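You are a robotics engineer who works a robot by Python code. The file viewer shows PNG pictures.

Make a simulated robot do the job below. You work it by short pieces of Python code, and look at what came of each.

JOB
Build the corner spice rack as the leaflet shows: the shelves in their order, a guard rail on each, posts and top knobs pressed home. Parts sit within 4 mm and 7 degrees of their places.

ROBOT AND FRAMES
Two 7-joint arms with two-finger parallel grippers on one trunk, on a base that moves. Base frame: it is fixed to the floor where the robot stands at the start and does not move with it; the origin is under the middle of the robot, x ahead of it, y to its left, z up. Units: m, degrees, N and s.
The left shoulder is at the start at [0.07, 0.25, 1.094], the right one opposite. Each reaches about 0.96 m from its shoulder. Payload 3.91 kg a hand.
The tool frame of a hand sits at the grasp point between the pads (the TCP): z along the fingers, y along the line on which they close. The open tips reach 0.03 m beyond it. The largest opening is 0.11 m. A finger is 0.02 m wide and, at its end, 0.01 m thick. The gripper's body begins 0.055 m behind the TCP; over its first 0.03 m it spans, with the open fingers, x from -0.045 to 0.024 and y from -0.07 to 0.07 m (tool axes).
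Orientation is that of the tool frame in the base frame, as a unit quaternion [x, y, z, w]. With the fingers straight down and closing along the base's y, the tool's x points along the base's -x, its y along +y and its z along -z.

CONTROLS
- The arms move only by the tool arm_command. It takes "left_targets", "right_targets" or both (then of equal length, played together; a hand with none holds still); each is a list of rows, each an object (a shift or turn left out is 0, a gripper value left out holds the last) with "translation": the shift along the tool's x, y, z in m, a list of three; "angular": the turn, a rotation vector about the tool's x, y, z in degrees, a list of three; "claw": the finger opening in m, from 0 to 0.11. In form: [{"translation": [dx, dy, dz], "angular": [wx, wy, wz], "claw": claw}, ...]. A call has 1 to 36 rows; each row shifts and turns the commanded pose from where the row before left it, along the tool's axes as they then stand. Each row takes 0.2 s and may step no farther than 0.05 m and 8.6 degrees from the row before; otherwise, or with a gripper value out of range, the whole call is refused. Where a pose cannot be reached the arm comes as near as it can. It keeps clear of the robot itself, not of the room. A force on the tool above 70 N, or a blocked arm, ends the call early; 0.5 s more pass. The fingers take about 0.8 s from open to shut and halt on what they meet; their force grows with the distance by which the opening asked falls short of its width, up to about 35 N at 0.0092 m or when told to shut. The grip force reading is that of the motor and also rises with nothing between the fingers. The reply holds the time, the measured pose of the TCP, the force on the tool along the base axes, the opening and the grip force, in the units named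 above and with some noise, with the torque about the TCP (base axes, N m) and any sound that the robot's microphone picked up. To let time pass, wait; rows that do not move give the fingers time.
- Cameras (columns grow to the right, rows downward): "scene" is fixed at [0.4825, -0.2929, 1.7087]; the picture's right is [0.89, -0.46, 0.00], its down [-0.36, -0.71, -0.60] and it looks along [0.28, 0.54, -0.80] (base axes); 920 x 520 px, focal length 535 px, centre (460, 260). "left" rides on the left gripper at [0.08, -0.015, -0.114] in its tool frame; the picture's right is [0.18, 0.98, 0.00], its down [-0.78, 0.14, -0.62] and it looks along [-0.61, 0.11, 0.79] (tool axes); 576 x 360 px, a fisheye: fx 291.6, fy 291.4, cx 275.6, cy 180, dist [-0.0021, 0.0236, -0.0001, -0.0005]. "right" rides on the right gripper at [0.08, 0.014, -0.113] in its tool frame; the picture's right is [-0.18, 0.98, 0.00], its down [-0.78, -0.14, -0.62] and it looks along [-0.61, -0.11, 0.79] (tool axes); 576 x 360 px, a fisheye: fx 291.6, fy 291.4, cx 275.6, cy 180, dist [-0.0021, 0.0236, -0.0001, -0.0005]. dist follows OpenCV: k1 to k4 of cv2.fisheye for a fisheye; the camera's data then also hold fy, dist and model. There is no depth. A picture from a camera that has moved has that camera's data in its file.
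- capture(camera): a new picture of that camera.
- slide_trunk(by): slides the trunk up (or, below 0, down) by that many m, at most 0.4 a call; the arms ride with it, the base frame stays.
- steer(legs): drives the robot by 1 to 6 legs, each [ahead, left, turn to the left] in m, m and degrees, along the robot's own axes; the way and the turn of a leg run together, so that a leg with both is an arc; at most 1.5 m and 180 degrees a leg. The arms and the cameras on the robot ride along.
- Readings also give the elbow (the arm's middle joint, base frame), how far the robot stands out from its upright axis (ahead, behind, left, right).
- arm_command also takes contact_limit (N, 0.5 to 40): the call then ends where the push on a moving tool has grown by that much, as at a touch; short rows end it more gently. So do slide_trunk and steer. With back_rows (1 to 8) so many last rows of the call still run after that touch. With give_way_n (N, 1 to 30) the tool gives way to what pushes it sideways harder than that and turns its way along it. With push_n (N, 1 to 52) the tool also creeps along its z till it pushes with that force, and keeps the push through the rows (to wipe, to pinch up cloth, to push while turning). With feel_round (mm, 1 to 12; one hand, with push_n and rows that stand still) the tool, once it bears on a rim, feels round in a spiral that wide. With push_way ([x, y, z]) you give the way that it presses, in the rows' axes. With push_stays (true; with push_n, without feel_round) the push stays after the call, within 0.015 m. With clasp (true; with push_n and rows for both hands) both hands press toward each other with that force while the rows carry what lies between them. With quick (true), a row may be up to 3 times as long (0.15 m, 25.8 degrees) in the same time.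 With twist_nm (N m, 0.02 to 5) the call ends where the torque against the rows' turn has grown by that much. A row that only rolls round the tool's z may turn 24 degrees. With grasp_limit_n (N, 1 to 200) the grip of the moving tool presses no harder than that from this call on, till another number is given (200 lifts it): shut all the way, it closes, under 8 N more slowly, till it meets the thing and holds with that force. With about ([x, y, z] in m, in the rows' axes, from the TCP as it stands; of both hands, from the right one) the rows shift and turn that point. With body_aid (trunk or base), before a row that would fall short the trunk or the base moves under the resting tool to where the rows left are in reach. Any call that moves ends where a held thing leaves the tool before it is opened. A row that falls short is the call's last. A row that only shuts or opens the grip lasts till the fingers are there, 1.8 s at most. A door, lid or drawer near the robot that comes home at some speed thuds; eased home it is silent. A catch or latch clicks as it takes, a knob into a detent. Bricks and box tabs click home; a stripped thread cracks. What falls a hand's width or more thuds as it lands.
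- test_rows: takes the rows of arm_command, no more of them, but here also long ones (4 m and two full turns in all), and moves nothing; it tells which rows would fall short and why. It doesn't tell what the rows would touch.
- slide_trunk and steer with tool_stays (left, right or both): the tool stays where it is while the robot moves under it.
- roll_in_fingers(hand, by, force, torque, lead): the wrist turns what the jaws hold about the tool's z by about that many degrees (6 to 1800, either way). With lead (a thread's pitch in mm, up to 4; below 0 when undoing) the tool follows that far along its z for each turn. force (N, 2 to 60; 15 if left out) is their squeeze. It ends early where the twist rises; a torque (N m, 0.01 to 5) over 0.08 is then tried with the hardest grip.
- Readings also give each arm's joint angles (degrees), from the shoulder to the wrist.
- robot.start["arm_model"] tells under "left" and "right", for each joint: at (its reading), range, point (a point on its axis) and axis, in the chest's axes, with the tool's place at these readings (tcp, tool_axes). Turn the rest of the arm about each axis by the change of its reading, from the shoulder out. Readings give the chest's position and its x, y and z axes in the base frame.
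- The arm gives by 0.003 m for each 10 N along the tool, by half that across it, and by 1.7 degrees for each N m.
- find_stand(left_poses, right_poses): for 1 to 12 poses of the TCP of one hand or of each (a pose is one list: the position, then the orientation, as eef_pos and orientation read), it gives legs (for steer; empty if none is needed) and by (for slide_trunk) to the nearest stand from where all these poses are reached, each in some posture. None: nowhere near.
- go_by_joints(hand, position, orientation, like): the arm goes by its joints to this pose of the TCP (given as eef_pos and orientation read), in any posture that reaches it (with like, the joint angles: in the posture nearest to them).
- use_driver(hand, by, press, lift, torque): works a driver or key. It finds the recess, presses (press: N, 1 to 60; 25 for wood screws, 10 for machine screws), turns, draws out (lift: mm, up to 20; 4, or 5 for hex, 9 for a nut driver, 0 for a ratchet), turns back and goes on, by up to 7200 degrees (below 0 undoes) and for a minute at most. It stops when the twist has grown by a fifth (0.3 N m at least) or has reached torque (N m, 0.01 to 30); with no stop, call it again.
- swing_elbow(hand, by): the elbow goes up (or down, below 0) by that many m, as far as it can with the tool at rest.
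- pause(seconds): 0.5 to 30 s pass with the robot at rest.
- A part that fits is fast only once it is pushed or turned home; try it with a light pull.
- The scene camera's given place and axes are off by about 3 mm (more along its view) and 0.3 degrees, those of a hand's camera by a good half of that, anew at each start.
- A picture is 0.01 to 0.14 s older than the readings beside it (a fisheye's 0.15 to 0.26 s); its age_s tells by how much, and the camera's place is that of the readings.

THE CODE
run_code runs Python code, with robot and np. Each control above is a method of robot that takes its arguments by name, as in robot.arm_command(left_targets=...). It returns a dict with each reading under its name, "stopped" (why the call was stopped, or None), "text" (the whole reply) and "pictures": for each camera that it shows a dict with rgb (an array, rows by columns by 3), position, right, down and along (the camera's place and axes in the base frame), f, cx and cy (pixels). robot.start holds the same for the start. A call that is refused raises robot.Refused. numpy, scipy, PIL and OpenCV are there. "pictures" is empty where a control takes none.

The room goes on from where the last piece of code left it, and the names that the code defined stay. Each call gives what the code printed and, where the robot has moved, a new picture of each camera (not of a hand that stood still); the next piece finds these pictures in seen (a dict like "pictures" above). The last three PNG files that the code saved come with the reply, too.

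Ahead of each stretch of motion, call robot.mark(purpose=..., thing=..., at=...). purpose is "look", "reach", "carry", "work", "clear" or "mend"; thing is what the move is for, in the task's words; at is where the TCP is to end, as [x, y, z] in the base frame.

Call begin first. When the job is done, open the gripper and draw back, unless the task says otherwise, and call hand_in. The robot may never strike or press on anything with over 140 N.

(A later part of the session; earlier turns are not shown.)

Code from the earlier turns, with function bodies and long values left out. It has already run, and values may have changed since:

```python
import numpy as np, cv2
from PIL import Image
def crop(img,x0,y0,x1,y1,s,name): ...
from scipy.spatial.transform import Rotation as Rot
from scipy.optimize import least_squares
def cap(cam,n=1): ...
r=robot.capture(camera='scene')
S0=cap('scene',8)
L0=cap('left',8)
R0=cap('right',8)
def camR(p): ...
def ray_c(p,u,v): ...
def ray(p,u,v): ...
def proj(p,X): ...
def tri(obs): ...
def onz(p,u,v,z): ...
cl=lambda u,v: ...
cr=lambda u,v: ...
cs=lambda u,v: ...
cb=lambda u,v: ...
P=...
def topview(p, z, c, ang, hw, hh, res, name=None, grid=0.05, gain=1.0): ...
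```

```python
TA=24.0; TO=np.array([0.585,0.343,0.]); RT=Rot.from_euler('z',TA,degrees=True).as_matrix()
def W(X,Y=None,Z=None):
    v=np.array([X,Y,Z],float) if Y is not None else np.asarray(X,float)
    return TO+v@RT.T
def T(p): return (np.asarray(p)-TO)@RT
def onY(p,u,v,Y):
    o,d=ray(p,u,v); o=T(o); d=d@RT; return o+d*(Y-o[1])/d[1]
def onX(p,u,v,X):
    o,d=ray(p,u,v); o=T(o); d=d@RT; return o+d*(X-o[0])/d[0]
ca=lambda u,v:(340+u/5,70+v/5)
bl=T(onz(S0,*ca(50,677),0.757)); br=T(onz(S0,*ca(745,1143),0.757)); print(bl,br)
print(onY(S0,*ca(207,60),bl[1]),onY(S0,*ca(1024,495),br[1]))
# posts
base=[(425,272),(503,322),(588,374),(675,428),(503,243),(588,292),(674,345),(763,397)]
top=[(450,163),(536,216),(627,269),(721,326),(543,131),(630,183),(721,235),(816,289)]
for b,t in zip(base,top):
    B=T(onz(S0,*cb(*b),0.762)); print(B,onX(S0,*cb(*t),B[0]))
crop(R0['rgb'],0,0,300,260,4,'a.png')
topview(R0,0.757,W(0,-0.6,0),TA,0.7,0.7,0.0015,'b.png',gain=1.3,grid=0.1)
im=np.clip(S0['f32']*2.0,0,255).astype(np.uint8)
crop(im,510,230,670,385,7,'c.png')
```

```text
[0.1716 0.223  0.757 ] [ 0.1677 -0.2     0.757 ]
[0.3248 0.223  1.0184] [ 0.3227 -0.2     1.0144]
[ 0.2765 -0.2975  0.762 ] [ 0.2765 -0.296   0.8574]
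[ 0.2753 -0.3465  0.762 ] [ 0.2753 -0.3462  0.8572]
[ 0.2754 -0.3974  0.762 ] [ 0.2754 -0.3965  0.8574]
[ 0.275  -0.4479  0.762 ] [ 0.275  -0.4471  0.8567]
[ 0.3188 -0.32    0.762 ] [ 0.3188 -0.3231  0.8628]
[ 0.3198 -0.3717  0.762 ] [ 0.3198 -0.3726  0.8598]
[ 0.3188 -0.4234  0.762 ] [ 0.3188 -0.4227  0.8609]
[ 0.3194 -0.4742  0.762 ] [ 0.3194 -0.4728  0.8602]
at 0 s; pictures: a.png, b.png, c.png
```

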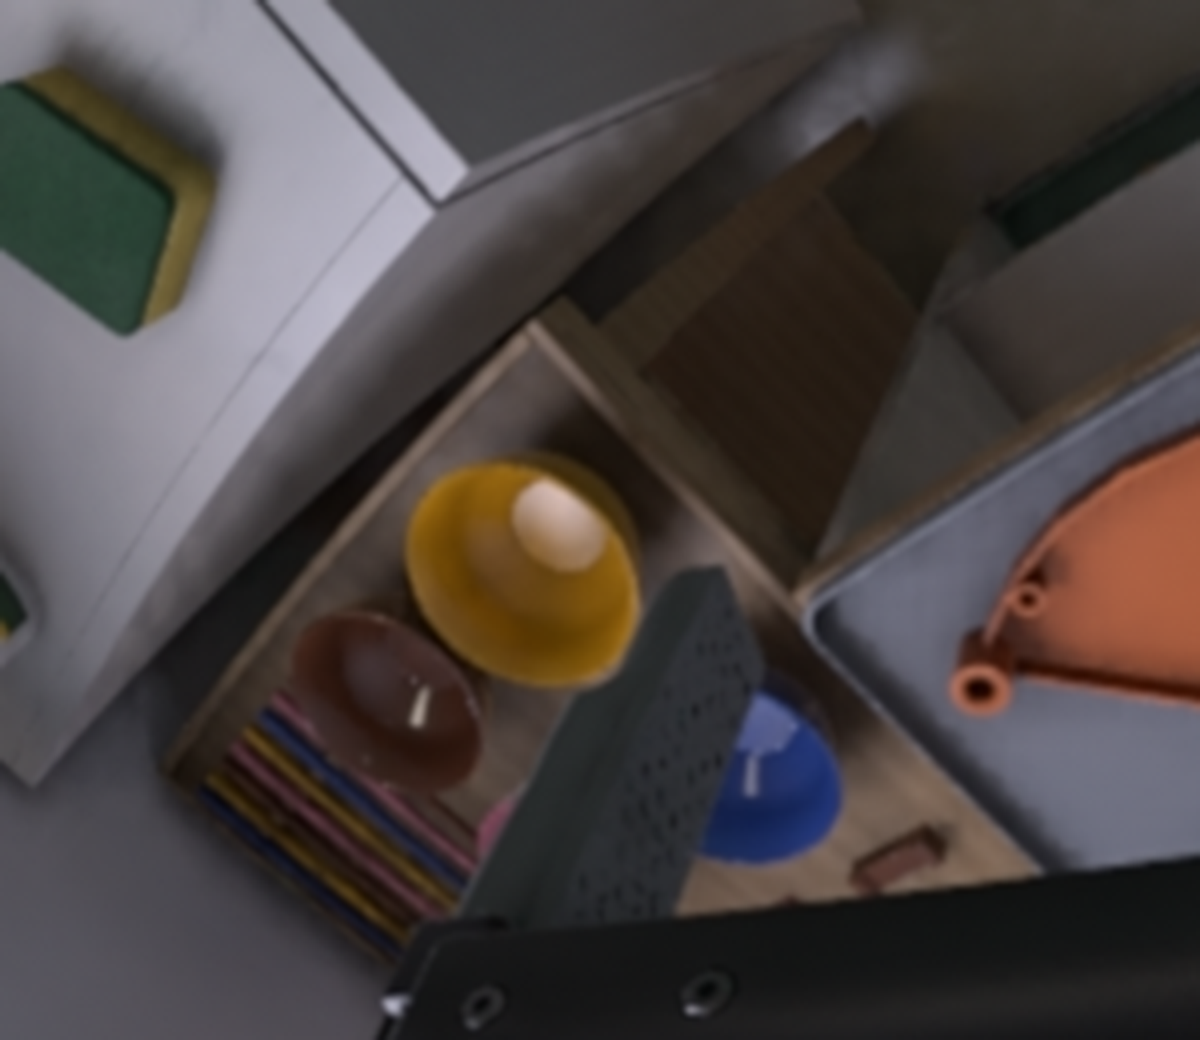

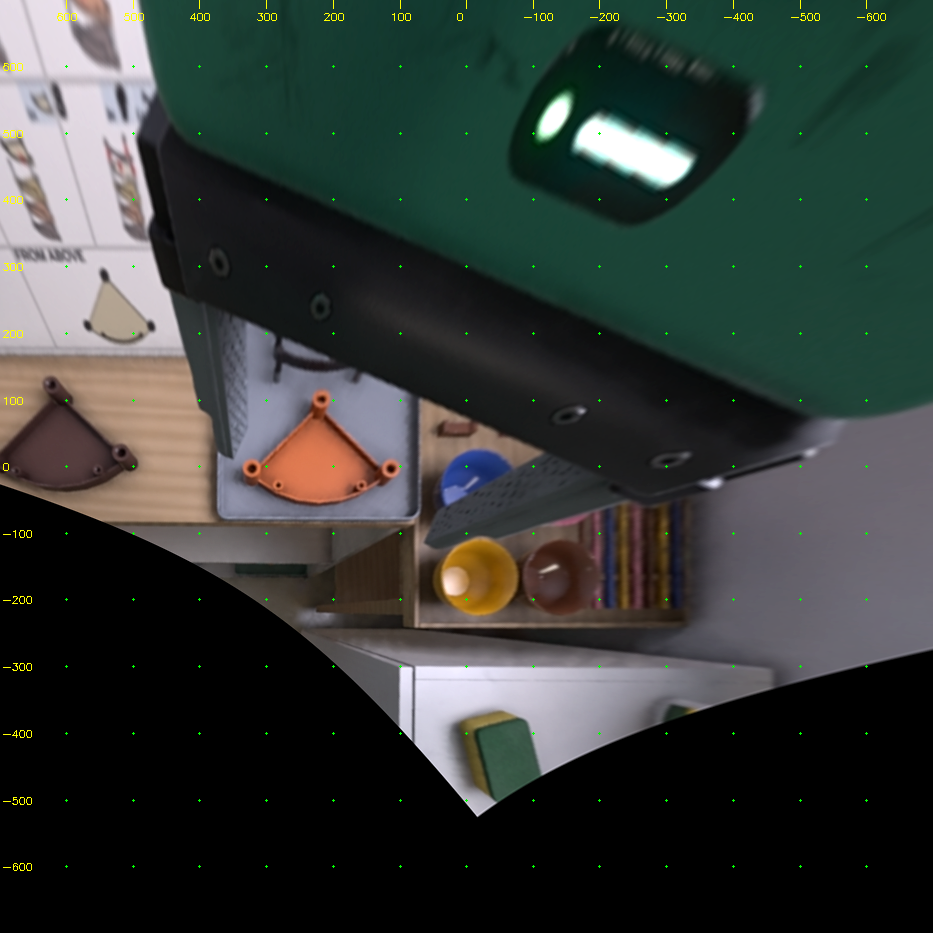

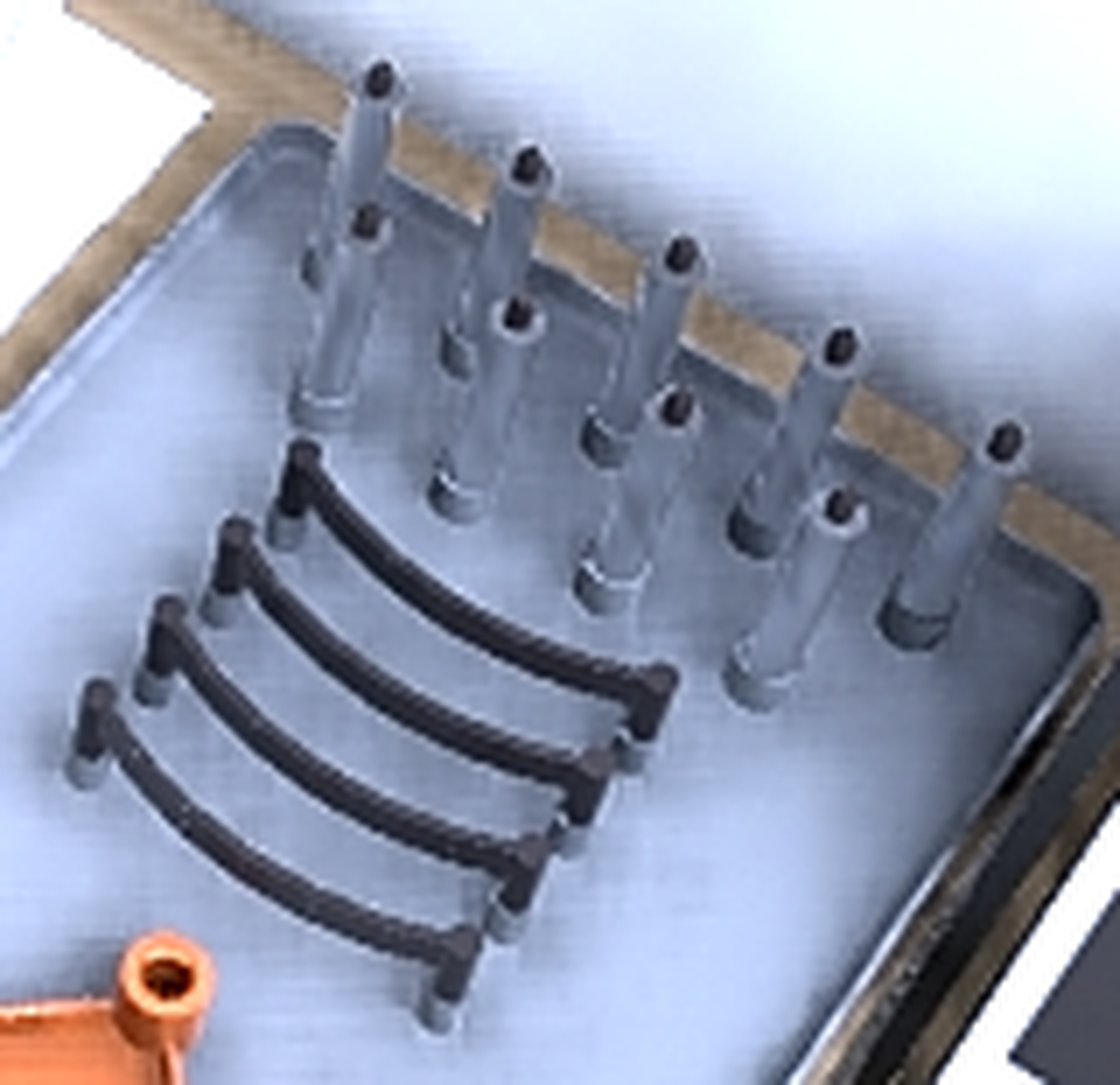

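```python
AM=robot.start['arm_model']
def fk(hand,q):
    m=AM[hand]; Rr=np.eye(3); t=np.zeros(3); pts=[]
    for i in range(7):
        a=np.array(m['axis'][i]); a=a/np.linalg.norm(a); p=np.array(m['point'][i])
        pts.append(Rr@p+t)
        Ri=Rot.from_rotvec(a*np.radians(q[i]-m['at'][i])).as_matrix()
        t=t+Rr@(p-Ri@p); Rr=Rr@Ri
    return Rr@np.array(m['tcp'])+t, Rr@np.array(m['tool_axes']).T, np.array(pts)
for e in [2,10,20,30,40,50,60,90,120,144]:
    q=list(AM['right']['at']); q[3]=e; p,_,pts=fk('right',q); print(e,round(np.linalg.norm(pts[5]-pts[1]),3),end='; ')
print()
DOWN=np.diag([-1.,1,-1])
def ori(yaw): return Rot.from_euler('z',TA+yaw,degrees=True).as_matrix()@DOWN
def pose(X,Y,Z,yaw): return [float(x) for x in list(W(X,Y,Z))+list(Rot.from_matrix(ori(yaw)).as_quat())]
def ik_all(hand,p,Rm,n=12,q0=None):
    m=AM[hand]; lo,hi=np.array(m['range']).T; out=[]
    rng=np.random.default_rng(0)
    def f(q):
        a,b,_=fk(hand,q); mid=(lo+hi)/2
        return np.r_[(a-p)*1000,Rot.from_matrix(b@Rm.T).as_rotvec()*300,((q-mid)/(hi-lo)*2)**3*1.0]
    q=np.clip(np.array(m['at'] if q0 is None else q0),lo+1,hi-1)
    s=least_squares(f,q,bounds=(lo,hi),max_nfev=60)
    return s.x,np.linalg.norm(s.fun[:6]),fk(hand,s.x)[2][3]
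RP=[(0.32,-0.473,0.84,0),(0.32,-0.273,0.84,0),(0.22,-0.37,0.81,90),(0.22,-0.37,0.81,-90),(0,0.096,0.86,0),(0.096,0,0.86,0),(0,-0.096,0.86,0),(0,0.096,1.1,0),(0,-0.096,1.1,0),(-0.03,0,0.82,90),(-0.03,0,1.15,90),(-0.03,0,0.82,-90),(-0.03,0,1.15,-90),(0.09,-0.375,0.8,0)]
LP=[(0.32,0.47,0.81,0),(0.32,0.32,0.81,0),(0.28,0.39,0.8,0),(0.09,0.39,0.8,0),(0.096,0,1.13,0),(0,-0.096,1.15,0),(0,0.096,1.15,0)]
for st in [(-0.44,-0.02,1.2)]:
  print(st)
  for h,PP in (('right',RP),('left',LP)):
    for X,Y,Z,yaw in PP:
        q,e,el=ik_all(h,np.array([X,Y,Z])-st,Rot.from_euler('z',yaw,degrees=True).as_matrix()@DOWN)
        print(h,(X,Y,Z,yaw),np.round(q),round(e,1),np.round(el+st,2))
print(robot.find_stand(left_poses=[pose(*a) for a in LP],right_poses=[pose(*a) for a in RP if a[3]!=-90]))
```

```text
2 0.77; 10 0.77; 20 0.765; 30 0.754; 40 0.737; 50 0.715; 60 0.687; 90 0.573; 120 0.42; 144 0.277; 
(-0.44, -0.02, 1.2)
right (0.32, -0.473, 0.84, 0) [  77.   36.  -93.   42.  -90.   75. -172.] 10.7 [-0.05 -0.49  1.13]
right (0.32, -0.273, 0.84, 0) [  78.   24.  -95.   50.  -92.   76. -153.] 0.0 [-0.01 -0.42  1.12]
right (0.22, -0.37, 0.81, 90) [ 100.   36. -147.   98. -125.   35. -172.] 150.2 [-0.05 -0.5   1.24]
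right (0.22, -0.37, 0.81, -90) [ 72.  45. -92.  75. -99.  73. -58.] 0.0 [-0.09 -0.54  1.11]
right (0, 0.096, 0.86, 0) [  81.    2. -104.   96. -100.   77.  -84.] 0.0 [ 0.02 -0.26  1.14]
right (0.096, 0, 0.86, 0) [  82.   14. -103.   92.  -98.   76. -100.] 0.0 [ 0.01 -0.35  1.14]
right (0, -0.096, 0.86, 0) [  81.   30. -105.  116. -106.   77.  -91.] 0.0 [-0.02 -0.45  1.14]
right (0, 0.096, 1.1, 0) [112.   3. -98.  99. -69.  80. -87.] 0.0 [-0.   -0.27  1.35]
right (0, -0.096, 1.1, 0) [ 113.   31. -100.  120.  -72.   82.  -94.] 0.0 [-0.05 -0.46  1.33]
right (-0.03, 0, 0.82, 90) [  85.   12. -116.  109. -104.   67. -168.] 0.0 [ 0.02 -0.33  1.16]
right (-0.03, 0, 1.15, 90) [ 104.   17.  -82.  113.  -73.   96. -172.] 0.0 [ 0.   -0.37  1.3 ]
right (-0.03, 0, 0.82, -90) [  77.   15. -107.  109. -109.   76.    9.] 0.0 [ 0.01 -0.36  1.11]
right (-0.03, 0, 1.15, -90) [119.  17. -97. 113. -63.  81.   2.] 0.0 [-0.03 -0.37  1.39]
right (0.09, -0.375, 0.8, 0) [  68.   60.  -93.  101. -106.   71. -135.] 0.0 [-0.17 -0.61  1.12]
left (0.32, 0.47, 0.81, 0) [ 69.  29. -68.  23.  73. -78.  -7.] 0.0 [-0.04  0.41  1.08]
left (0.32, 0.32, 0.81, 0) [ 69.  28. -77.  44.  75. -79.  16.] 0.0 [-0.03  0.4   1.08]
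left (0.28, 0.39, 0.8, 0) [ 67.  38. -80.  53.  78. -77.  15.] 0.0 [-0.07  0.46  1.08]
left (0.09, 0.39, 0.8, 0) [ 48.  63. -67.  98.  70. -78.  34.] 0.0 [-0.22  0.58  1.07]
left (0.096, 0, 1.13, 0) [111.  21. -98.  98. 109. -87.  75.] 0.0 [-0.02  0.35  1.33]
left (0, -0.096, 1.15, 0) [114.   9. -94. 102. 114. -85.  91.] 0.0 [-0.01  0.27  1.36]
left (0, 0.096, 1.15, 0) [117.  38. -97. 120. 113. -88.  80.] 0.0 [-0.08  0.46  1.35]
{'stopped': None, 'text': 'legs: [[0.225, 0.15, 0.0], [0.0, 0.0, 15.0]]\nby: -0.1', 'legs': [[0.225, 0.15, 0.0], [0.0, 0.0, 15.0]], 'by': -0.1, 'pictures': {}}
at 0 s; pictures: scene
```

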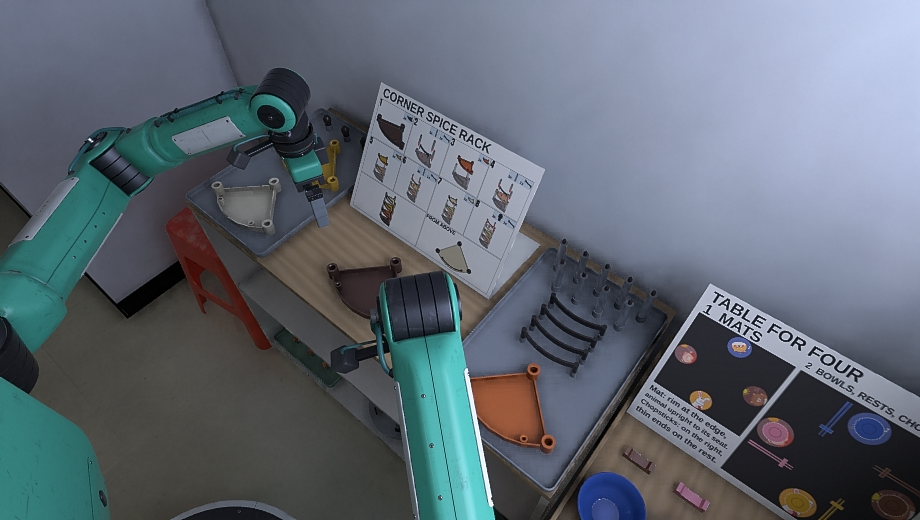

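```python
last=robot.start
def show(r,h=None):
    global last
    if 'right_eef_pos' in r or 'left_eef_pos' in r: last={**last,**r}
    print('stopped:',r['stopped'],'| t',r.get('clock'))
    for hh in (['left','right'] if h is None else [h]):
        Rm=Rot.from_quat(last[hh+'_orientation']).as_matrix()
        e=Rot.from_matrix(RT.T@Rm@DOWN).as_euler('zyx',degrees=True)
        print(hh,'T',T(last[hh+'_eef_pos']),'yaw,ry,rx',np.round(e,2),'F',np.round(np.array(last[hh+'_ft_force'])@RT,1),'M',np.round(np.array(last[hh+'_ft_torque'])@RT,2),'gap',last[hh+'_finger_gap'],'gf',last[hh+'_gripper_force'],'\n   q',last[hh+'_joint angles'],'elbow',np.round(T(last[hh+'_elbow']),2))
    ex={k:v for k,v in r.items() if k not in robot.start}
    if ex: print('   extra',ex)
d=W(-0.425,-0.02,0)[:2]-np.array([-0.0032,-0.0009]); th=np.radians(23.9)
V=np.array([[np.sin(th),-(1-np.cos(th))],[1-np.cos(th),np.sin(th)]])/th
al=np.linalg.solve(V,d); print(d,al)
robot.mark(purpose='reach',thing='the parts of the spice rack on the table',at=[float(x) for x in W(0.156,-0.03,1.046)])
r=robot.steer(legs=[[float(al[0]),float(al[1]),23.9]]); show(r); print(r['text'])
S1=cap('scene',6); L1=cap('left',6); R1=cap('right',6)
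```

```text
[0.2081 0.1528] [0.2369 0.1071]
stopped: None | t 2.3
left T [0.1221 0.407  1.0264] yaw,ry,rx [ 0.49  0.27 -0.18] F [ 0.2  0.1 -0.2] M [-0.02  0.03 -0.01] gap 0.1097 gf 0.0 
   q [77.5, 63.2, -54.1, 101.2, 89.1, -115.2, 36.0] elbow [-0.17  0.58  1.06]
right T [ 0.1536 -0.0254  1.0444] yaw,ry,rx [ 0.37  0.14 -0.09] F [ 0.9  0.7 -0.7] M [-0.02  0.01  0.  ] gap 0.1099 gf 0.1 
   q [90.6, 15.6, -69.3, 89.6, -89.6, 110.9, -105.8] elbow [ 0.04 -0.35  1.1 ]
clock: 2.3
left_eef_pos: [0.531, 0.7645, 1.0264]
left_orientation: [-0.212, 0.977, -0.002, -0.002]
left_ft_force: [0.1, 0.2, -0.2]
left_ft_torque: [-0.03, 0.02, -0.01]
left_finger_gap: 0.1097
left_gripper_force: 0.0
left_joint angles: [77.5, 63.2, -54.1, 101.2, 89.1, -115.2, 36.0]
left_elbow: [0.1961, 0.8063, 1.0649]
right_eef_pos: [0.7356, 0.3823, 1.0444]
right_orientation: [-0.211, 0.977, -0.001, -0.001]
right_ft_force: [0.5, 1.0, -0.7]
right_ft_torque: [-0.02, 0.0, 0.0]
right_finger_gap: 0.1099
right_gripper_force: 0.1
right_joint angles: [90.6, 15.6, -69.3, 89.6, -89.6, 110.9, -105.8]
right_elbow: [0.7639, 0.0361, 1.1041]
trunk travel left (down, up): [-0.529, 0.411]
robot x, y, heading: [0.2021, 0.1537, 24.3]
stands out: [0.628, 0.29, 0.684, 0.415]
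chest position: [0.2071, 0.1574, 1.0934]
chest axes: [[0.9108, 0.4128, -0.0046], [-0.4129, 0.9108, -0.002], [0.0034, 0.0037, 1.0]]
at 2 s; pictures: scene, right, left
```

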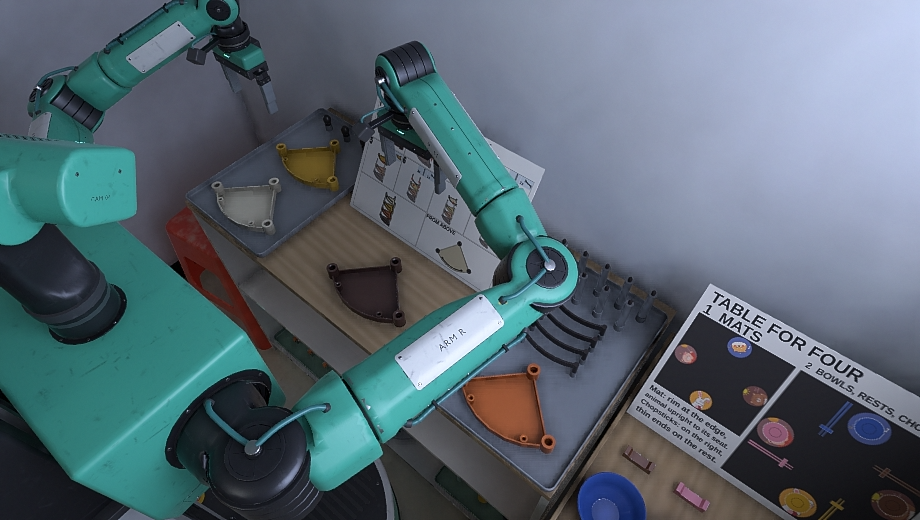

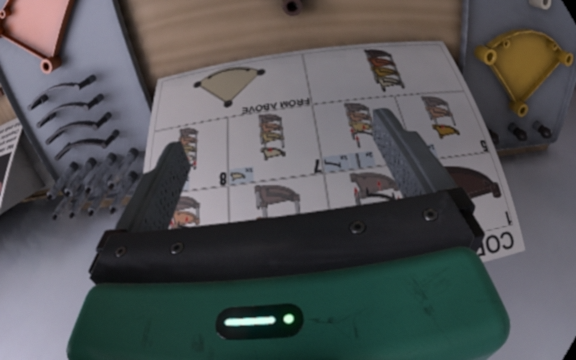

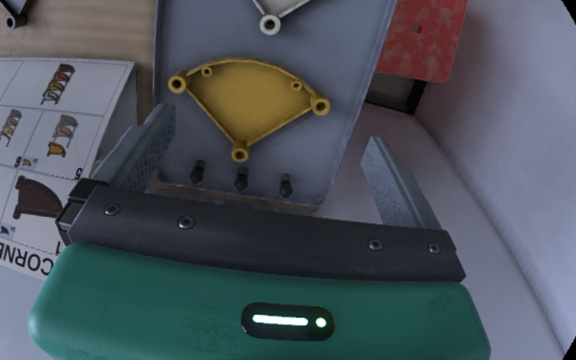

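```python
def bright(p,g=1.0,gam=0.7): return np.clip(255*(p['f32']*g/255)**gam,0,255).astype(np.uint8)
crop(bright(R1),0,40,170,240,6,'a.png')
crop(bright(L1),150,0,350,210,6,'b.png')
def patch(p,c,hw=0.02,res=0.00025):
    n=int(round(2*hw/res)); uu,vv=np.meshgrid((np.arange(n)+.5)*res-hw,(np.arange(n)+.5)*res-hw)
    X=np.stack([c[0]-vv,c[1]-uu,np.full_like(uu,c[2])],-1)
    q=(proj(p,W(X))-0.5).astype(np.float32)
    return cv2.remap(p['f32'],q[...,0],q[...,1],cv2.INTER_CUBIC)
def mosaic(ims,name,ncol=8,labels=None):
    h,w=ims[0].shape[:2]; nr=(len(ims)+ncol-1)//ncol
    M=np.zeros((nr*h,min(ncol,len(ims))*w,3),np.uint8)
    for i,im in enumerate(ims):
        im=np.ascontiguousarray(im)
        if labels: cv2.putText(im,labels[i],(2,12),0,0.4,(255,255,0))
        M[i//ncol*h:(i//ncol+1)*h,i%ncol*w:(i%ncol+1)*w]=im
    Image.fromarray(M).save(name)
def norm8(im):
    im=np.clip(im,0,None); return np.clip(255*(im/max(np.percentile(im,99.5),1))**0.7,0,255).astype(np.uint8)
for k,o in P.items(): print(k,T(tri(o)[0]))
crop(bright(S1),315,245,425,340,10,'c.png')
```

```text
brA [0.0968 0.0015 0.7865]
brL [-0.0003  0.0955  0.7881]
brR [ 0.0007 -0.0958  0.7864]
brl [-0.0191  0.0582  0.7809]
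brr [-0.0188 -0.059   0.7793]
orA [ 0.0746 -0.3727  0.7913]
orR [-0.0221 -0.4667  0.7938]
orr [-0.0417 -0.4298  0.7861]
whA [0.0843 0.3874 0.7988]
whL [-0.0192  0.4427  0.8364]
whR [-0.013   0.288   0.8082]
yeA [0.2884 0.3966 0.7771]
yeR [0.1868 0.2938 0.7824]
at 2 s; pictures: a.png, b.png, c.png
```

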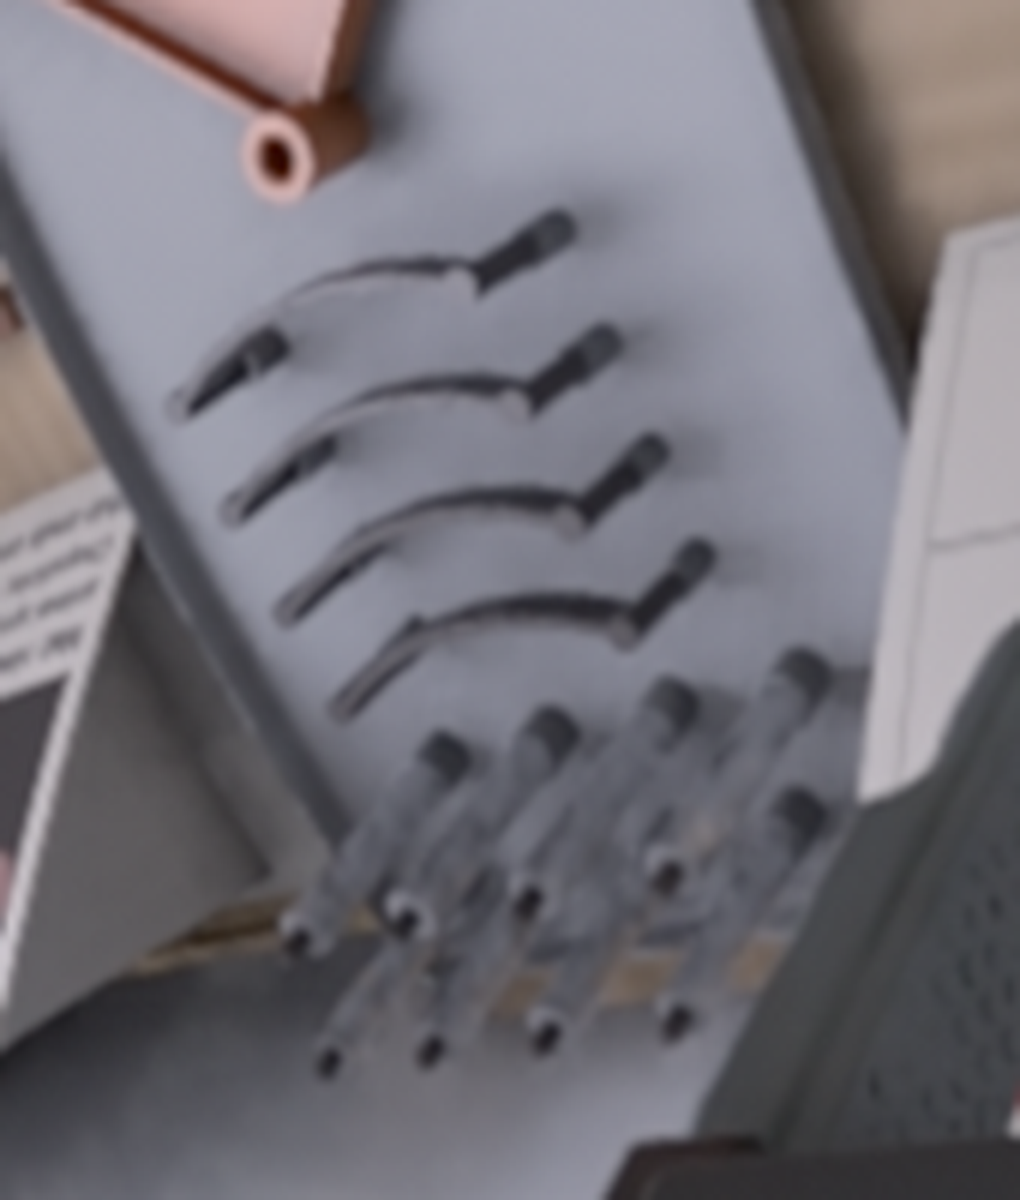

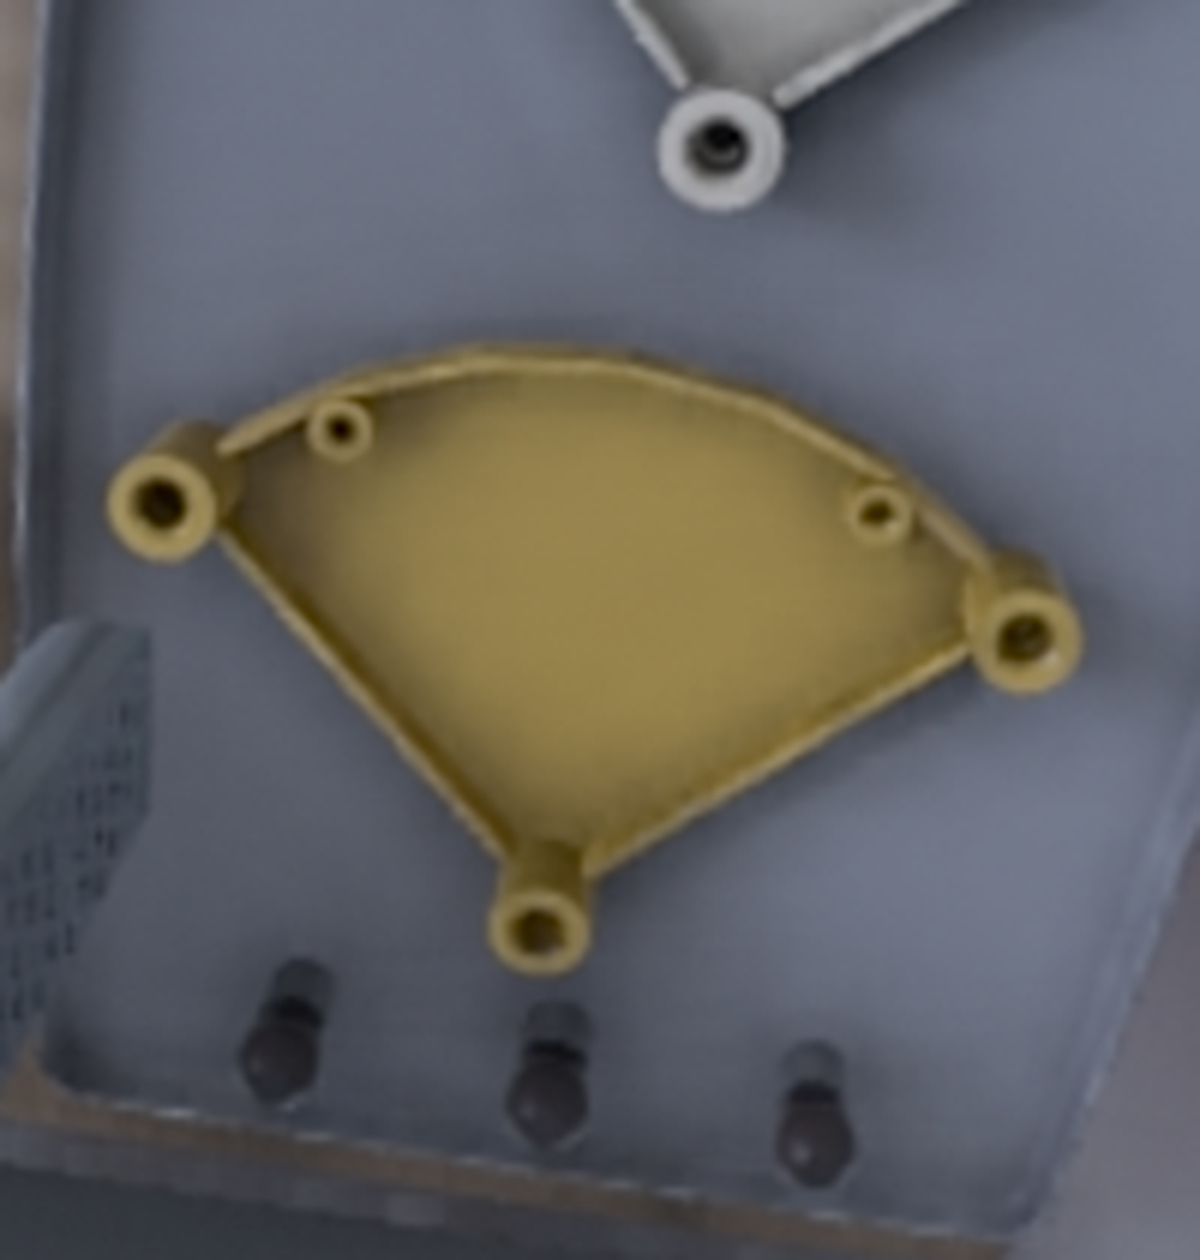

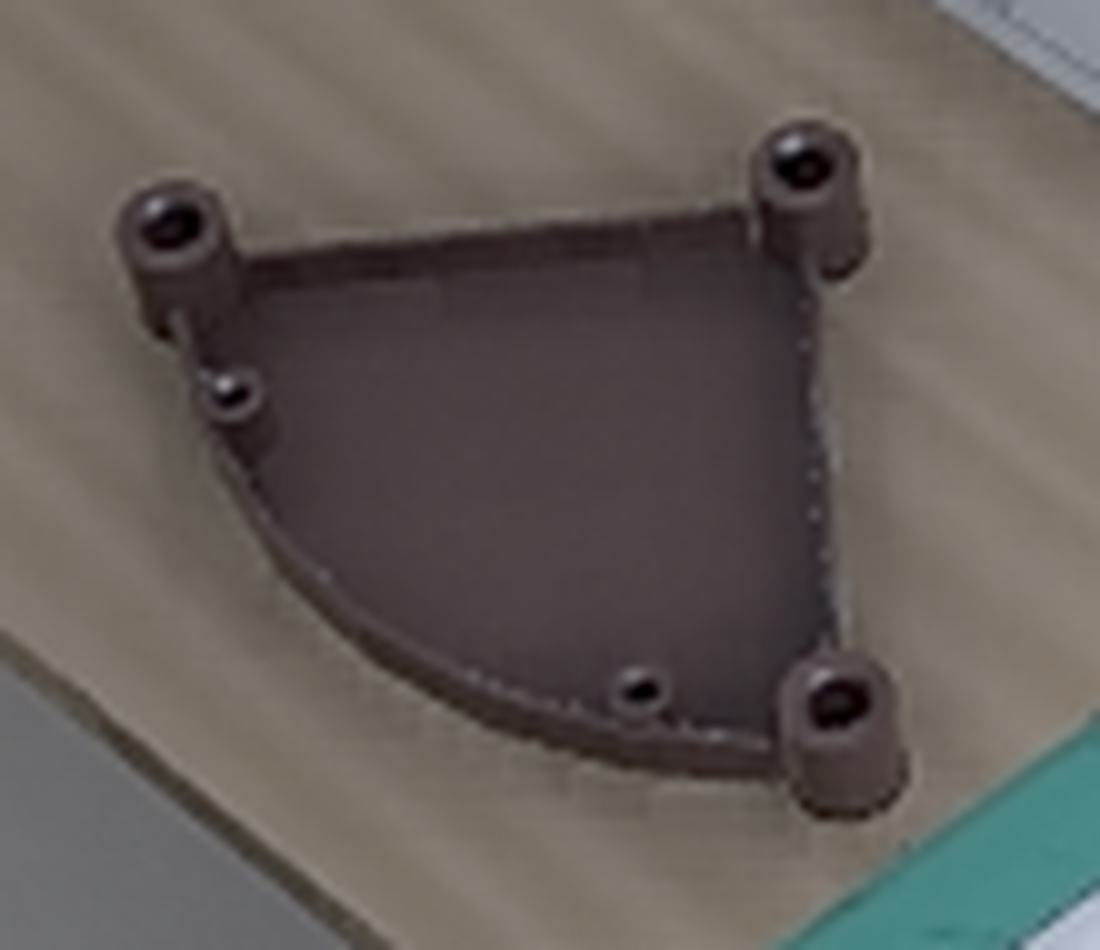

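```python
from scipy.ndimage import map_coordinates, gaussian_filter
from scipy.optimize import minimize
CAL={'scene':np.zeros(6),'left':np.zeros(6),'right':np.zeros(6)}
PIC={}
def reg(name,p,cam): p['cam']=cam; p['name']=name; PIC[name]=p; return p
for n,p,c in [('S1',S1,'scene'),('S0',S0,'scene'),('L0',L0,'left'),('L1',L1,'left'),('R0',R0,'right'),('R1',R1,'right')]: reg(n,p,c)
def cor(p,cal=None):
    c=CAL[p['cam']] if cal is None else cal
    R_=camR(p); q=dict(p); q['position']=np.array(p['position'])+R_@c[:3]*1e-3
    R2=R_@Rot.from_rotvec(np.radians(c[3:6])).as_matrix()
    q['right'],q['down'],q['along']=R2.T; return q
def samp(p,X):
    q=proj(p,W(X))-0.5
    if 'spl' not in PIC[p['name']]:
        from scipy.ndimage import spline_filter
        PIC[p['name']]['spl']=[spline_filter(p['f32'][...,k].astype(float),3) for k in range(3)]
    s=PIC[p['name']]['spl']
    return np.stack([map_coordinates(s[k],[q[...,1],q[...,0]],order=3,prefilter=False,mode='nearest') for k in range(3)],-1)
def ringfit(p,c,ro=0.012,ri=0.006,rng=0.005,wi=1.0,wo=1.0):
    a=np.linspace(0,2*np.pi,48,endpoint=False); n=np.stack([np.cos(a),np.sin(a),0*a],-1)
    e=max(0.0003,0.5*np.linalg.norm(W(c)-p['position'])/p['f'])
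    def sc(d):
        d=np.asarray(d); cc=np.array(c)+np.concatenate([d,np.zeros(d.shape[:-1]+(1,))],-1); cc=cc[...,None,:]
        go=np.linalg.norm(samp(p,cc+n*(ro+e))-samp(p,cc+n*(ro-e)),axis=-1)
        gi=(samp(p,cc+n*(ri+e))-samp(p,cc+n*(ri-e))).sum(-1)/1.7
        return wo*np.sqrt(go+1).mean(-1)+wi*np.sqrt(np.abs(gi)+1).mean(-1)
    g=np.arange(-rng,rng+1e-9,0.0005); G=np.stack(np.meshgrid(g,g),-1).reshape(-1,2)
    d0=G[np.argmax(sc(G))]
    s=minimize(lambda d:-sc(d*1e-3),d0*1e3,method='Nelder-Mead',options=dict(xatol=0.01,fatol=1e-4,initial_simplex=d0*1e3+np.array([[0,0],[.3,0],[0,.3]])))
    return np.array(c)+np.r_[s.x*1e-3,0]
def ringpatch(p,c,rs=(0.012,0.006),hw=0.02,res=0.00025):
    im=norm8(patch(p,c,hw,res)); n=im.shape[0]
    for r_ in rs:
        for a in np.linspace(0,2*np.pi,24,endpoint=False):
            im[int(n/2+r_/res*np.sin(a)),int(n/2+r_/res*np.cos(a))]=(0,255,0)
    return im
SH={'A':(0.096,0,0),'L':(0,0.096,0),'R':(0,-0.096,0),'l':(-0.019,0.0586,-0.007),'r':(-0.019,-0.0586,-0.007)}
org={'br':(0,0,0.787),'or':(-0.02,-0.372,0.79),'wh':(-0.013,0.392,0.79),'ye':(0.185,0.39,0.79)}
vis={'S1':'brA brL brR brl brr orA orL orR orl orr whA whL whR whr yeA yeL yeR yer','L0':'brA brL brR brl brr whA whL whR whl whr yeA yeL yeR yel yer orA orL orl','R0':'brA brL brR brl brr orA orL orR orl orr','L1':'whA yeA yeL yeR yel yer brA','R1':'orA brA yeA yeR'}
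OBS={}; ims=[]; lab=[]
for pn,ks in vis.items():
    p=cor(PIC[pn])
    for k in ks.split():
        c=np.array(org[k[:2]])+SH[k[2]]; rs=(0.012,0.006) if k[2].isupper() else (0.0068,0.0035)
        c2=ringfit(p,c,*rs,rng=0.009 if k[2].isupper() else 0.008)
        OBS[(pn,k)]=proj(p,W(c2)); ims.append(ringpatch(p,c2,rs,res=0.0003)); lab.append(pn+k)
mosaic(ims,'a.png',10,lab)
```

```text
at 2 s; pictures: a.png
```

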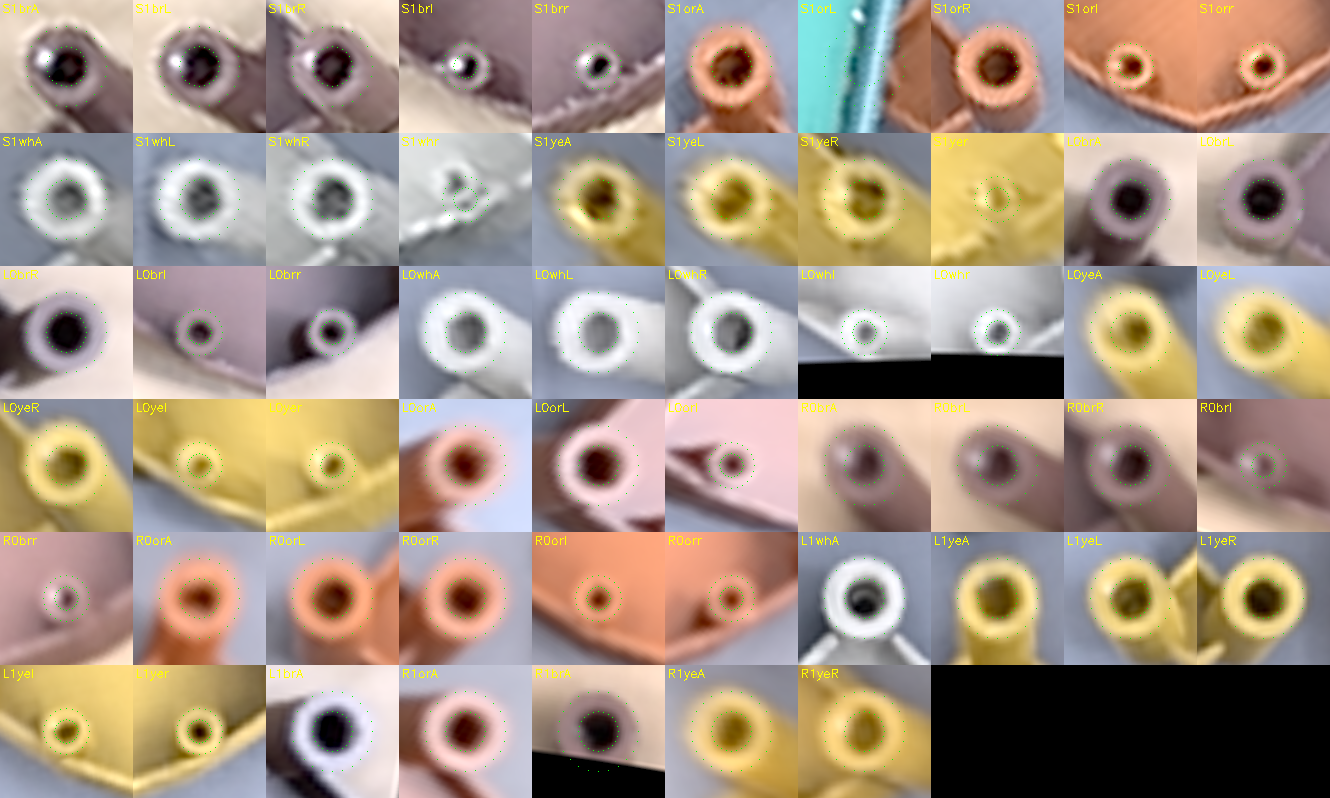

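```python
for k in [('S1','orL'),('S1','whr'),('S1','yer'),('R0','brl')]: OBS.pop(k,None)
c7=lambda u,v:(510+u/7,230+v/7); c6=lambda u,v:(u/6,40+v/6)
for k,a,b in [('pf0',(367,220),(665,877)),('pf1',(519,313),(528,903)),('pf2',(677,406),(402,921)),('pf3',(841,505),(296,941)),('pb0',(380,79),(678,1021)),('pb1',(529,163),(543,1040)),('pb2',(682,254),(430,1052)),('pb3',(841,346),(328,1062))]:
    OBS[('S0',k)]=np.array(c7(*a)); OBS[('R1',k)]=np.array(c6(*b))
SIG={}
SHP={k:np.array([v[0],v[1],v[2],0.]) for k,v in org.items()}
SHAPE=np.array([0.096,-0.019,0.0586,-0.007]); FREE={}; DP={}
def shpt(s,k,shape=None):
    a,sx,sy,dz=SHAPE if shape is None else shape
    v={'A':(a,0,0),'L':(0,a,0),'R':(0,-a,0),'l':(sx,sy,dz),'r':(sx,-sy,dz)}[k]
    c,sn=np.cos(np.radians(s[3])),np.sin(np.radians(s[3]))
    return np.array([s[0]+c*v[0]-sn*v[1],s[1]+sn*v[0]+c*v[1],s[2]+v[2]])
KNOWN={}
def BA(verbose=True):
    global SHAPE
    sk=sorted({k[:2] for _,k in OBS if k[:2] in SHP and len(k)==3}); fk_=sorted({k for _,k in OBS if not(k[:2] in SHP and len(k)==3)})
    pk=sorted({p for p,_ in OBS if PIC[p]['cam']!='scene'})
    for k in fk_:
        if k not in FREE: FREE[k]=np.array(KNOWN[k][0]) if k in KNOWN else T(tri([(cor(PIC[p]),uv) for (p,kk),uv in OBS.items() if kk==k])[0])
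    cams=['scene','left','right']; sc4=np.array([1e3,1e3,1e3,1])
    x0=np.concatenate([CAL[c] for c in cams]+[SHAPE*1e3]+[SHP[k]*sc4 for k in sk]+[FREE[k]*1e3 for k in fk_]+[DP.get(p,np.zeros(6)) for p in pk])
    byp={}
    for (p,k),uv in OBS.items(): byp.setdefault(p,[]).append((k,uv))
    def un(x):
        cal={c:x[6*i:6*i+6] for i,c in enumerate(cams)}; shape=x[18:22]/1e3; i=22
        sh={k:x[i+4*j:i+4*j+4]/sc4 for j,k in enumerate(sk)}; i+=4*len(sk)
        fr={k:x[i+3*j:i+3*j+3]/1e3 for j,k in enumerate(fk_)}; i+=3*len(fk_)
        dp={k:x[i+6*j:i+6*j+6] for j,k in enumerate(pk)}
        return cal,shape,sh,fr,dp
    def f(x,rep=False):
        cal,shape,sh,fr,dp=un(x); res=[]; out={}
        pt=lambda k: fr[k] if k in fr else shpt(sh[k[:2]],k[2],shape)
        for p,l in byp.items():
            q=cor(PIC[p],cal[PIC[p]['cam']]+dp.get(p,0))
            e=proj(q,W(np.array([pt(k) for k,_ in l])))-np.array([uv for _,uv in l])
            out[p]=dict(zip([k for k,_ in l],e))
            res.append((e/np.array([SIG.get((p,k),0.35 if k in fr else 0.2) for k,_ in l])[:,None]).ravel())
        if rep: return out
        res.append(cal['scene']/[3,3,5,.3,.3,.3])
        for c in cams[1:]: res.append(cal[c]/[1.7,1.7,2.5,.2,.2,.2])
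        for p in pk: res.append(dp[p]/[.2,.2,.2,.04,.04,.04])
        for k,(v,s) in KNOWN.items(): res.append((pt(k)-v)/s)
        return np.concatenate(res)
    s=least_squares(f,x0,loss='soft_l1',f_scale=2,diff_step=None,x_scale='jac')
    cal,shape,sh,fr,dp=un(s.x); CAL.update(cal); SHAPE=shape; SHP.update(sh); FREE.update(fr); DP.update(dp)
    sd=un(np.sqrt(np.diag(np.linalg.inv(s.jac.T@s.jac))))
    if verbose:
        for c in cams: print(c,np.round(CAL[c],2),'+-',np.round(sd[0][c],2))
        print('shape',SHAPE)
        for k in sk: print(k,SHP[k],'+-',sd[2][k])
        for k in fk_: print(k,FREE[k],'+-',sd[3][k])
        for p,o in f(s.x,True).items():
            print(p,'rms %.2f'%np.sqrt(np.mean(np.array(list(o.values()))**2)),{k:np.round(e,1).tolist() for k,e in o.items() if np.abs(e).max()>0.6},np.round(DP.get(p,0),2))
BA()
```

```text
scene [ 0.02 -0.59 -2.22 -0.3   0.01  0.06] +- [2.08 1.96 2.08 0.09 0.09 0.1 ]
left [ 4.73  1.93  4.26  0.07 -0.47 -0.02] +- [1.14 1.27 1.89 0.1  0.08 0.08]
right [-0.23 -1.2  -1.53  0.15 -0.3   0.12] +- [1.31 1.38 1.94 0.12 0.08 0.08]
shape [ 0.0959 -0.0195  0.0589 -0.0079]
br [0.0022 0.0005 0.7827 0.6356] +- [0.0015 0.0013 0.0021 0.107 ]
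or [-0.0228 -0.3743  0.7876 -0.4652] +- [0.0018 0.0018 0.0021 0.1211]
wh [-0.0053  0.3971  0.7857 -0.8001] +- [0.0014 0.0011 0.0022 0.1208]
ye [ 0.1832  0.3843  0.7856 -0.0922] +- [0.0017 0.0013 0.0022 0.1114]
pb0 [ 0.2872 -0.2874  0.893 ] +- [0.0022 0.002  0.0021]
pb1 [ 0.2884 -0.335   0.8923] +- [0.0022 0.0021 0.0021]
pb2 [ 0.2902 -0.3827  0.8891] +- [0.0023 0.0021 0.0021]
pb3 [ 0.2914 -0.4306  0.887 ] +- [0.0023 0.0022 0.0022]
pf0 [ 0.2701 -0.3006  0.8563] +- [0.0022 0.002  0.0022]
pf1 [ 0.2705 -0.3509  0.8559] +- [0.0022 0.0021 0.0022]
pf2 [ 0.269  -0.4011  0.8568] +- [0.0023 0.0021 0.0022]
pf3 [ 0.2691 -0.4513  0.8564] +- [0.0023 0.0022 0.0022]
S1 rms 0.10 {} 0
L0 rms 0.09 {} [-0.05 -0.02  0.13  0.   -0.02 -0.02]
R0 rms 0.12 {} [ 0.05 -0.02  0.08 -0.    0.01  0.01]
L1 rms 0.13 {} [ 0.09  0.05 -0.1   0.    0.    0.02]
R1 rms 0.09 {} [-0.06  0.   -0.09  0.01 -0.02 -0.01]
S0 rms 0.14 {} 0
at 2 s; pictures: none, as the robot has not moved
```

```python
for i in range(4): FREE.pop('pb%d'%i); 
tmp=[OBS.pop(('R1','pb%d'%i)) for i in range(4)]
for i in range(4): OBS[('R1','pb%d'%(i+1))]=tmp[i]
pb0uv=OBS.pop(('S0','pb0')); OBS[('S0','pb4')]=np.array(c7(1005,440))
BA()
print('pb0',T(onz(cor(S0),*pb0uv,0.8563)))
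# camera in tool frame (nominal) from start
CT={}
for h in ('left','right'):
    p=robot.start['pictures'][h]; Rm=Rot.from_quat(robot.start[h+'_orientation']).as_matrix()
    a=(Rm.T@(p['position']-np.array(robot.start[h+'_eef_pos'])),Rm.T@camR(p))
    p=PIC[h[0].upper()+'1']; Rm=Rot.from_quat(last[h+'_orientation']).as_matrix()
    b=(Rm.T@(p['position']-np.array(last[h+'_eef_pos'])),Rm.T@camR(p))
    print(h,a[0],b[0]); print(a[1].T,b[1].T)
    CT[h]=((a[0]+b[0])/2,Rot.from_matrix([a[1],b[1]]).mean().as_matrix())
for i in range(3):
    p=robot.capture(camera='right')['pictures']['right']; print(p['position'],p['along'],p['right'])
def toolcam(p):
    q=dict(p); q['position']=CT[p['cam']][0]; q['right'],q['down'],q['along']=CT[p['cam']][1].T; return cor(q)
def overlay(p,polys,box,s,name,g=1.0,gam=0.6):
    x0,y0,x1,y1=box
    im=cv2.resize(bright(p,g,gam)[y0:y1,x0:x1],None,fx=s,fy=s,interpolation=cv2.INTER_CUBIC)
    for pl in polys:
        q=((np.atleast_2d(pl)-[x0,y0])*s-0.5)
        if len(q)==1: cv2.drawMarker(im,tuple(int(round(v)) for v in q[0]),(255,0,0),cv2.MARKER_CROSS,7,1)
        else: cv2.polylines(im,[np.round(q*16).astype(np.int32)],False,(0,255,0),1,cv2.LINE_AA,4)
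    if name: Image.fromarray(im).save(name)
    return im
def fingers(p,gap):
    q=toolcam(p); out=[]
    for sg in (-1,1):
        y=sg*gap/2; out.append(proj(q,np.array([[.01,y,z] for z in np.linspace(-.03,.03,7)]+[[-.01,y,z] for z in np.linspace(.03,-.03,7)])))
    return out
overlay(R1,fingers(R1,0.11),(120,80,450,240),4,'a.png'); overlay(L1,fingers(L1,0.11),(110,80,440,240),4,'b.png');
```

```text
scene [-0.47 -0.89 -2.66 -0.31  0.04  0.04] +- [2.06 1.98 2.08 0.09 0.09 0.09]
left [ 4.77  1.96  4.45  0.07 -0.46 -0.02] +- [1.14 1.28 1.88 0.1  0.08 0.08]
right [-0.31 -1.18 -1.26  0.15 -0.28  0.13] +- [1.31 1.38 1.93 0.12 0.08 0.08]
shape [ 0.0959 -0.0195  0.0589 -0.0079]
br [0.0024 0.0005 0.7826 0.641 ] +- [0.0015 0.0013 0.0021 0.1068]
or [-0.0226 -0.3743  0.7873 -0.4503] +- [0.0018 0.0018 0.0021 0.1207]
wh [-0.0052  0.3972  0.7855 -0.7938] +- [0.0014 0.0011 0.0022 0.1208]
ye [ 0.1833  0.3844  0.7854 -0.0851] +- [0.0017 0.0013 0.0022 0.1113]
pb1 [ 0.3174 -0.3259  0.8556] +- [0.0023 0.0021 0.0022]
pb2 [ 0.3161 -0.3766  0.8574] +- [0.0023 0.0021 0.0022]
pb3 [ 0.3161 -0.4266  0.8567] +- [0.0024 0.0022 0.0022]
pb4 [ 0.3155 -0.4764  0.8569] +- [0.0024 0.0023 0.0022]
pf0 [ 0.2704 -0.3006  0.8561] +- [0.0022 0.002  0.0022]
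pf1 [ 0.2708 -0.3509  0.8556] +- [0.0022 0.0021 0.0022]
pf2 [ 0.2694 -0.4011  0.8565] +- [0.0023 0.0021 0.0022]
pf3 [ 0.2695 -0.4514  0.8561] +- [0.0023 0.0022 0.0022]
S1 rms 0.09 {} 0
L0 rms 0.09 {} [-0.05 -0.03  0.13  0.   -0.02 -0.02]
R0 rms 0.12 {} [ 0.05 -0.01  0.07 -0.    0.01  0.01]
L1 rms 0.13 {} [ 0.09  0.05 -0.11  0.    0.    0.02]
R1 rms 0.09 {} [-0.06 -0.   -0.08  0.01 -0.02 -0.01]
S0 rms 0.13 {} 0
pb0 [ 0.3172 -0.2759  0.8563]
left [ 0.0812 -0.0161 -0.1136] [ 0.0809 -0.0153 -0.1146]
[[ 0.1798  0.9837 -0.0028]
 [-0.7764  0.1401 -0.6144]
 [-0.604   0.1127  0.789 ]] [[ 0.1768  0.9843 -0.0007]
 [-0.7755  0.1388 -0.6159]
 [-0.6061  0.1094  0.7878]]
right [ 0.0801  0.0136 -0.1123] [ 0.0802  0.0139 -0.1134]
[[-0.1759  0.9844  0.0001]
 [-0.7769 -0.1388 -0.6141]
 [-0.6045 -0.1081  0.7892]] [[-0.1784  0.984   0.0007]
 [-0.7759 -0.1403 -0.6151]
 [-0.6052 -0.1103  0.7884]]
[0.657  0.3621 1.158 ] [ 0.5955  0.1474 -0.7897] [-0.2435  0.9699 -0.0026]
[0.657  0.3621 1.158 ] [ 0.5955  0.1474 -0.7897] [-0.2435  0.9699 -0.0026]
[0.657  0.3621 1.158 ] [ 0.5955  0.1474 -0.7897] [-0.2435  0.9699 -0.0026]
at 2 s; pictures: a.png, b.png
```

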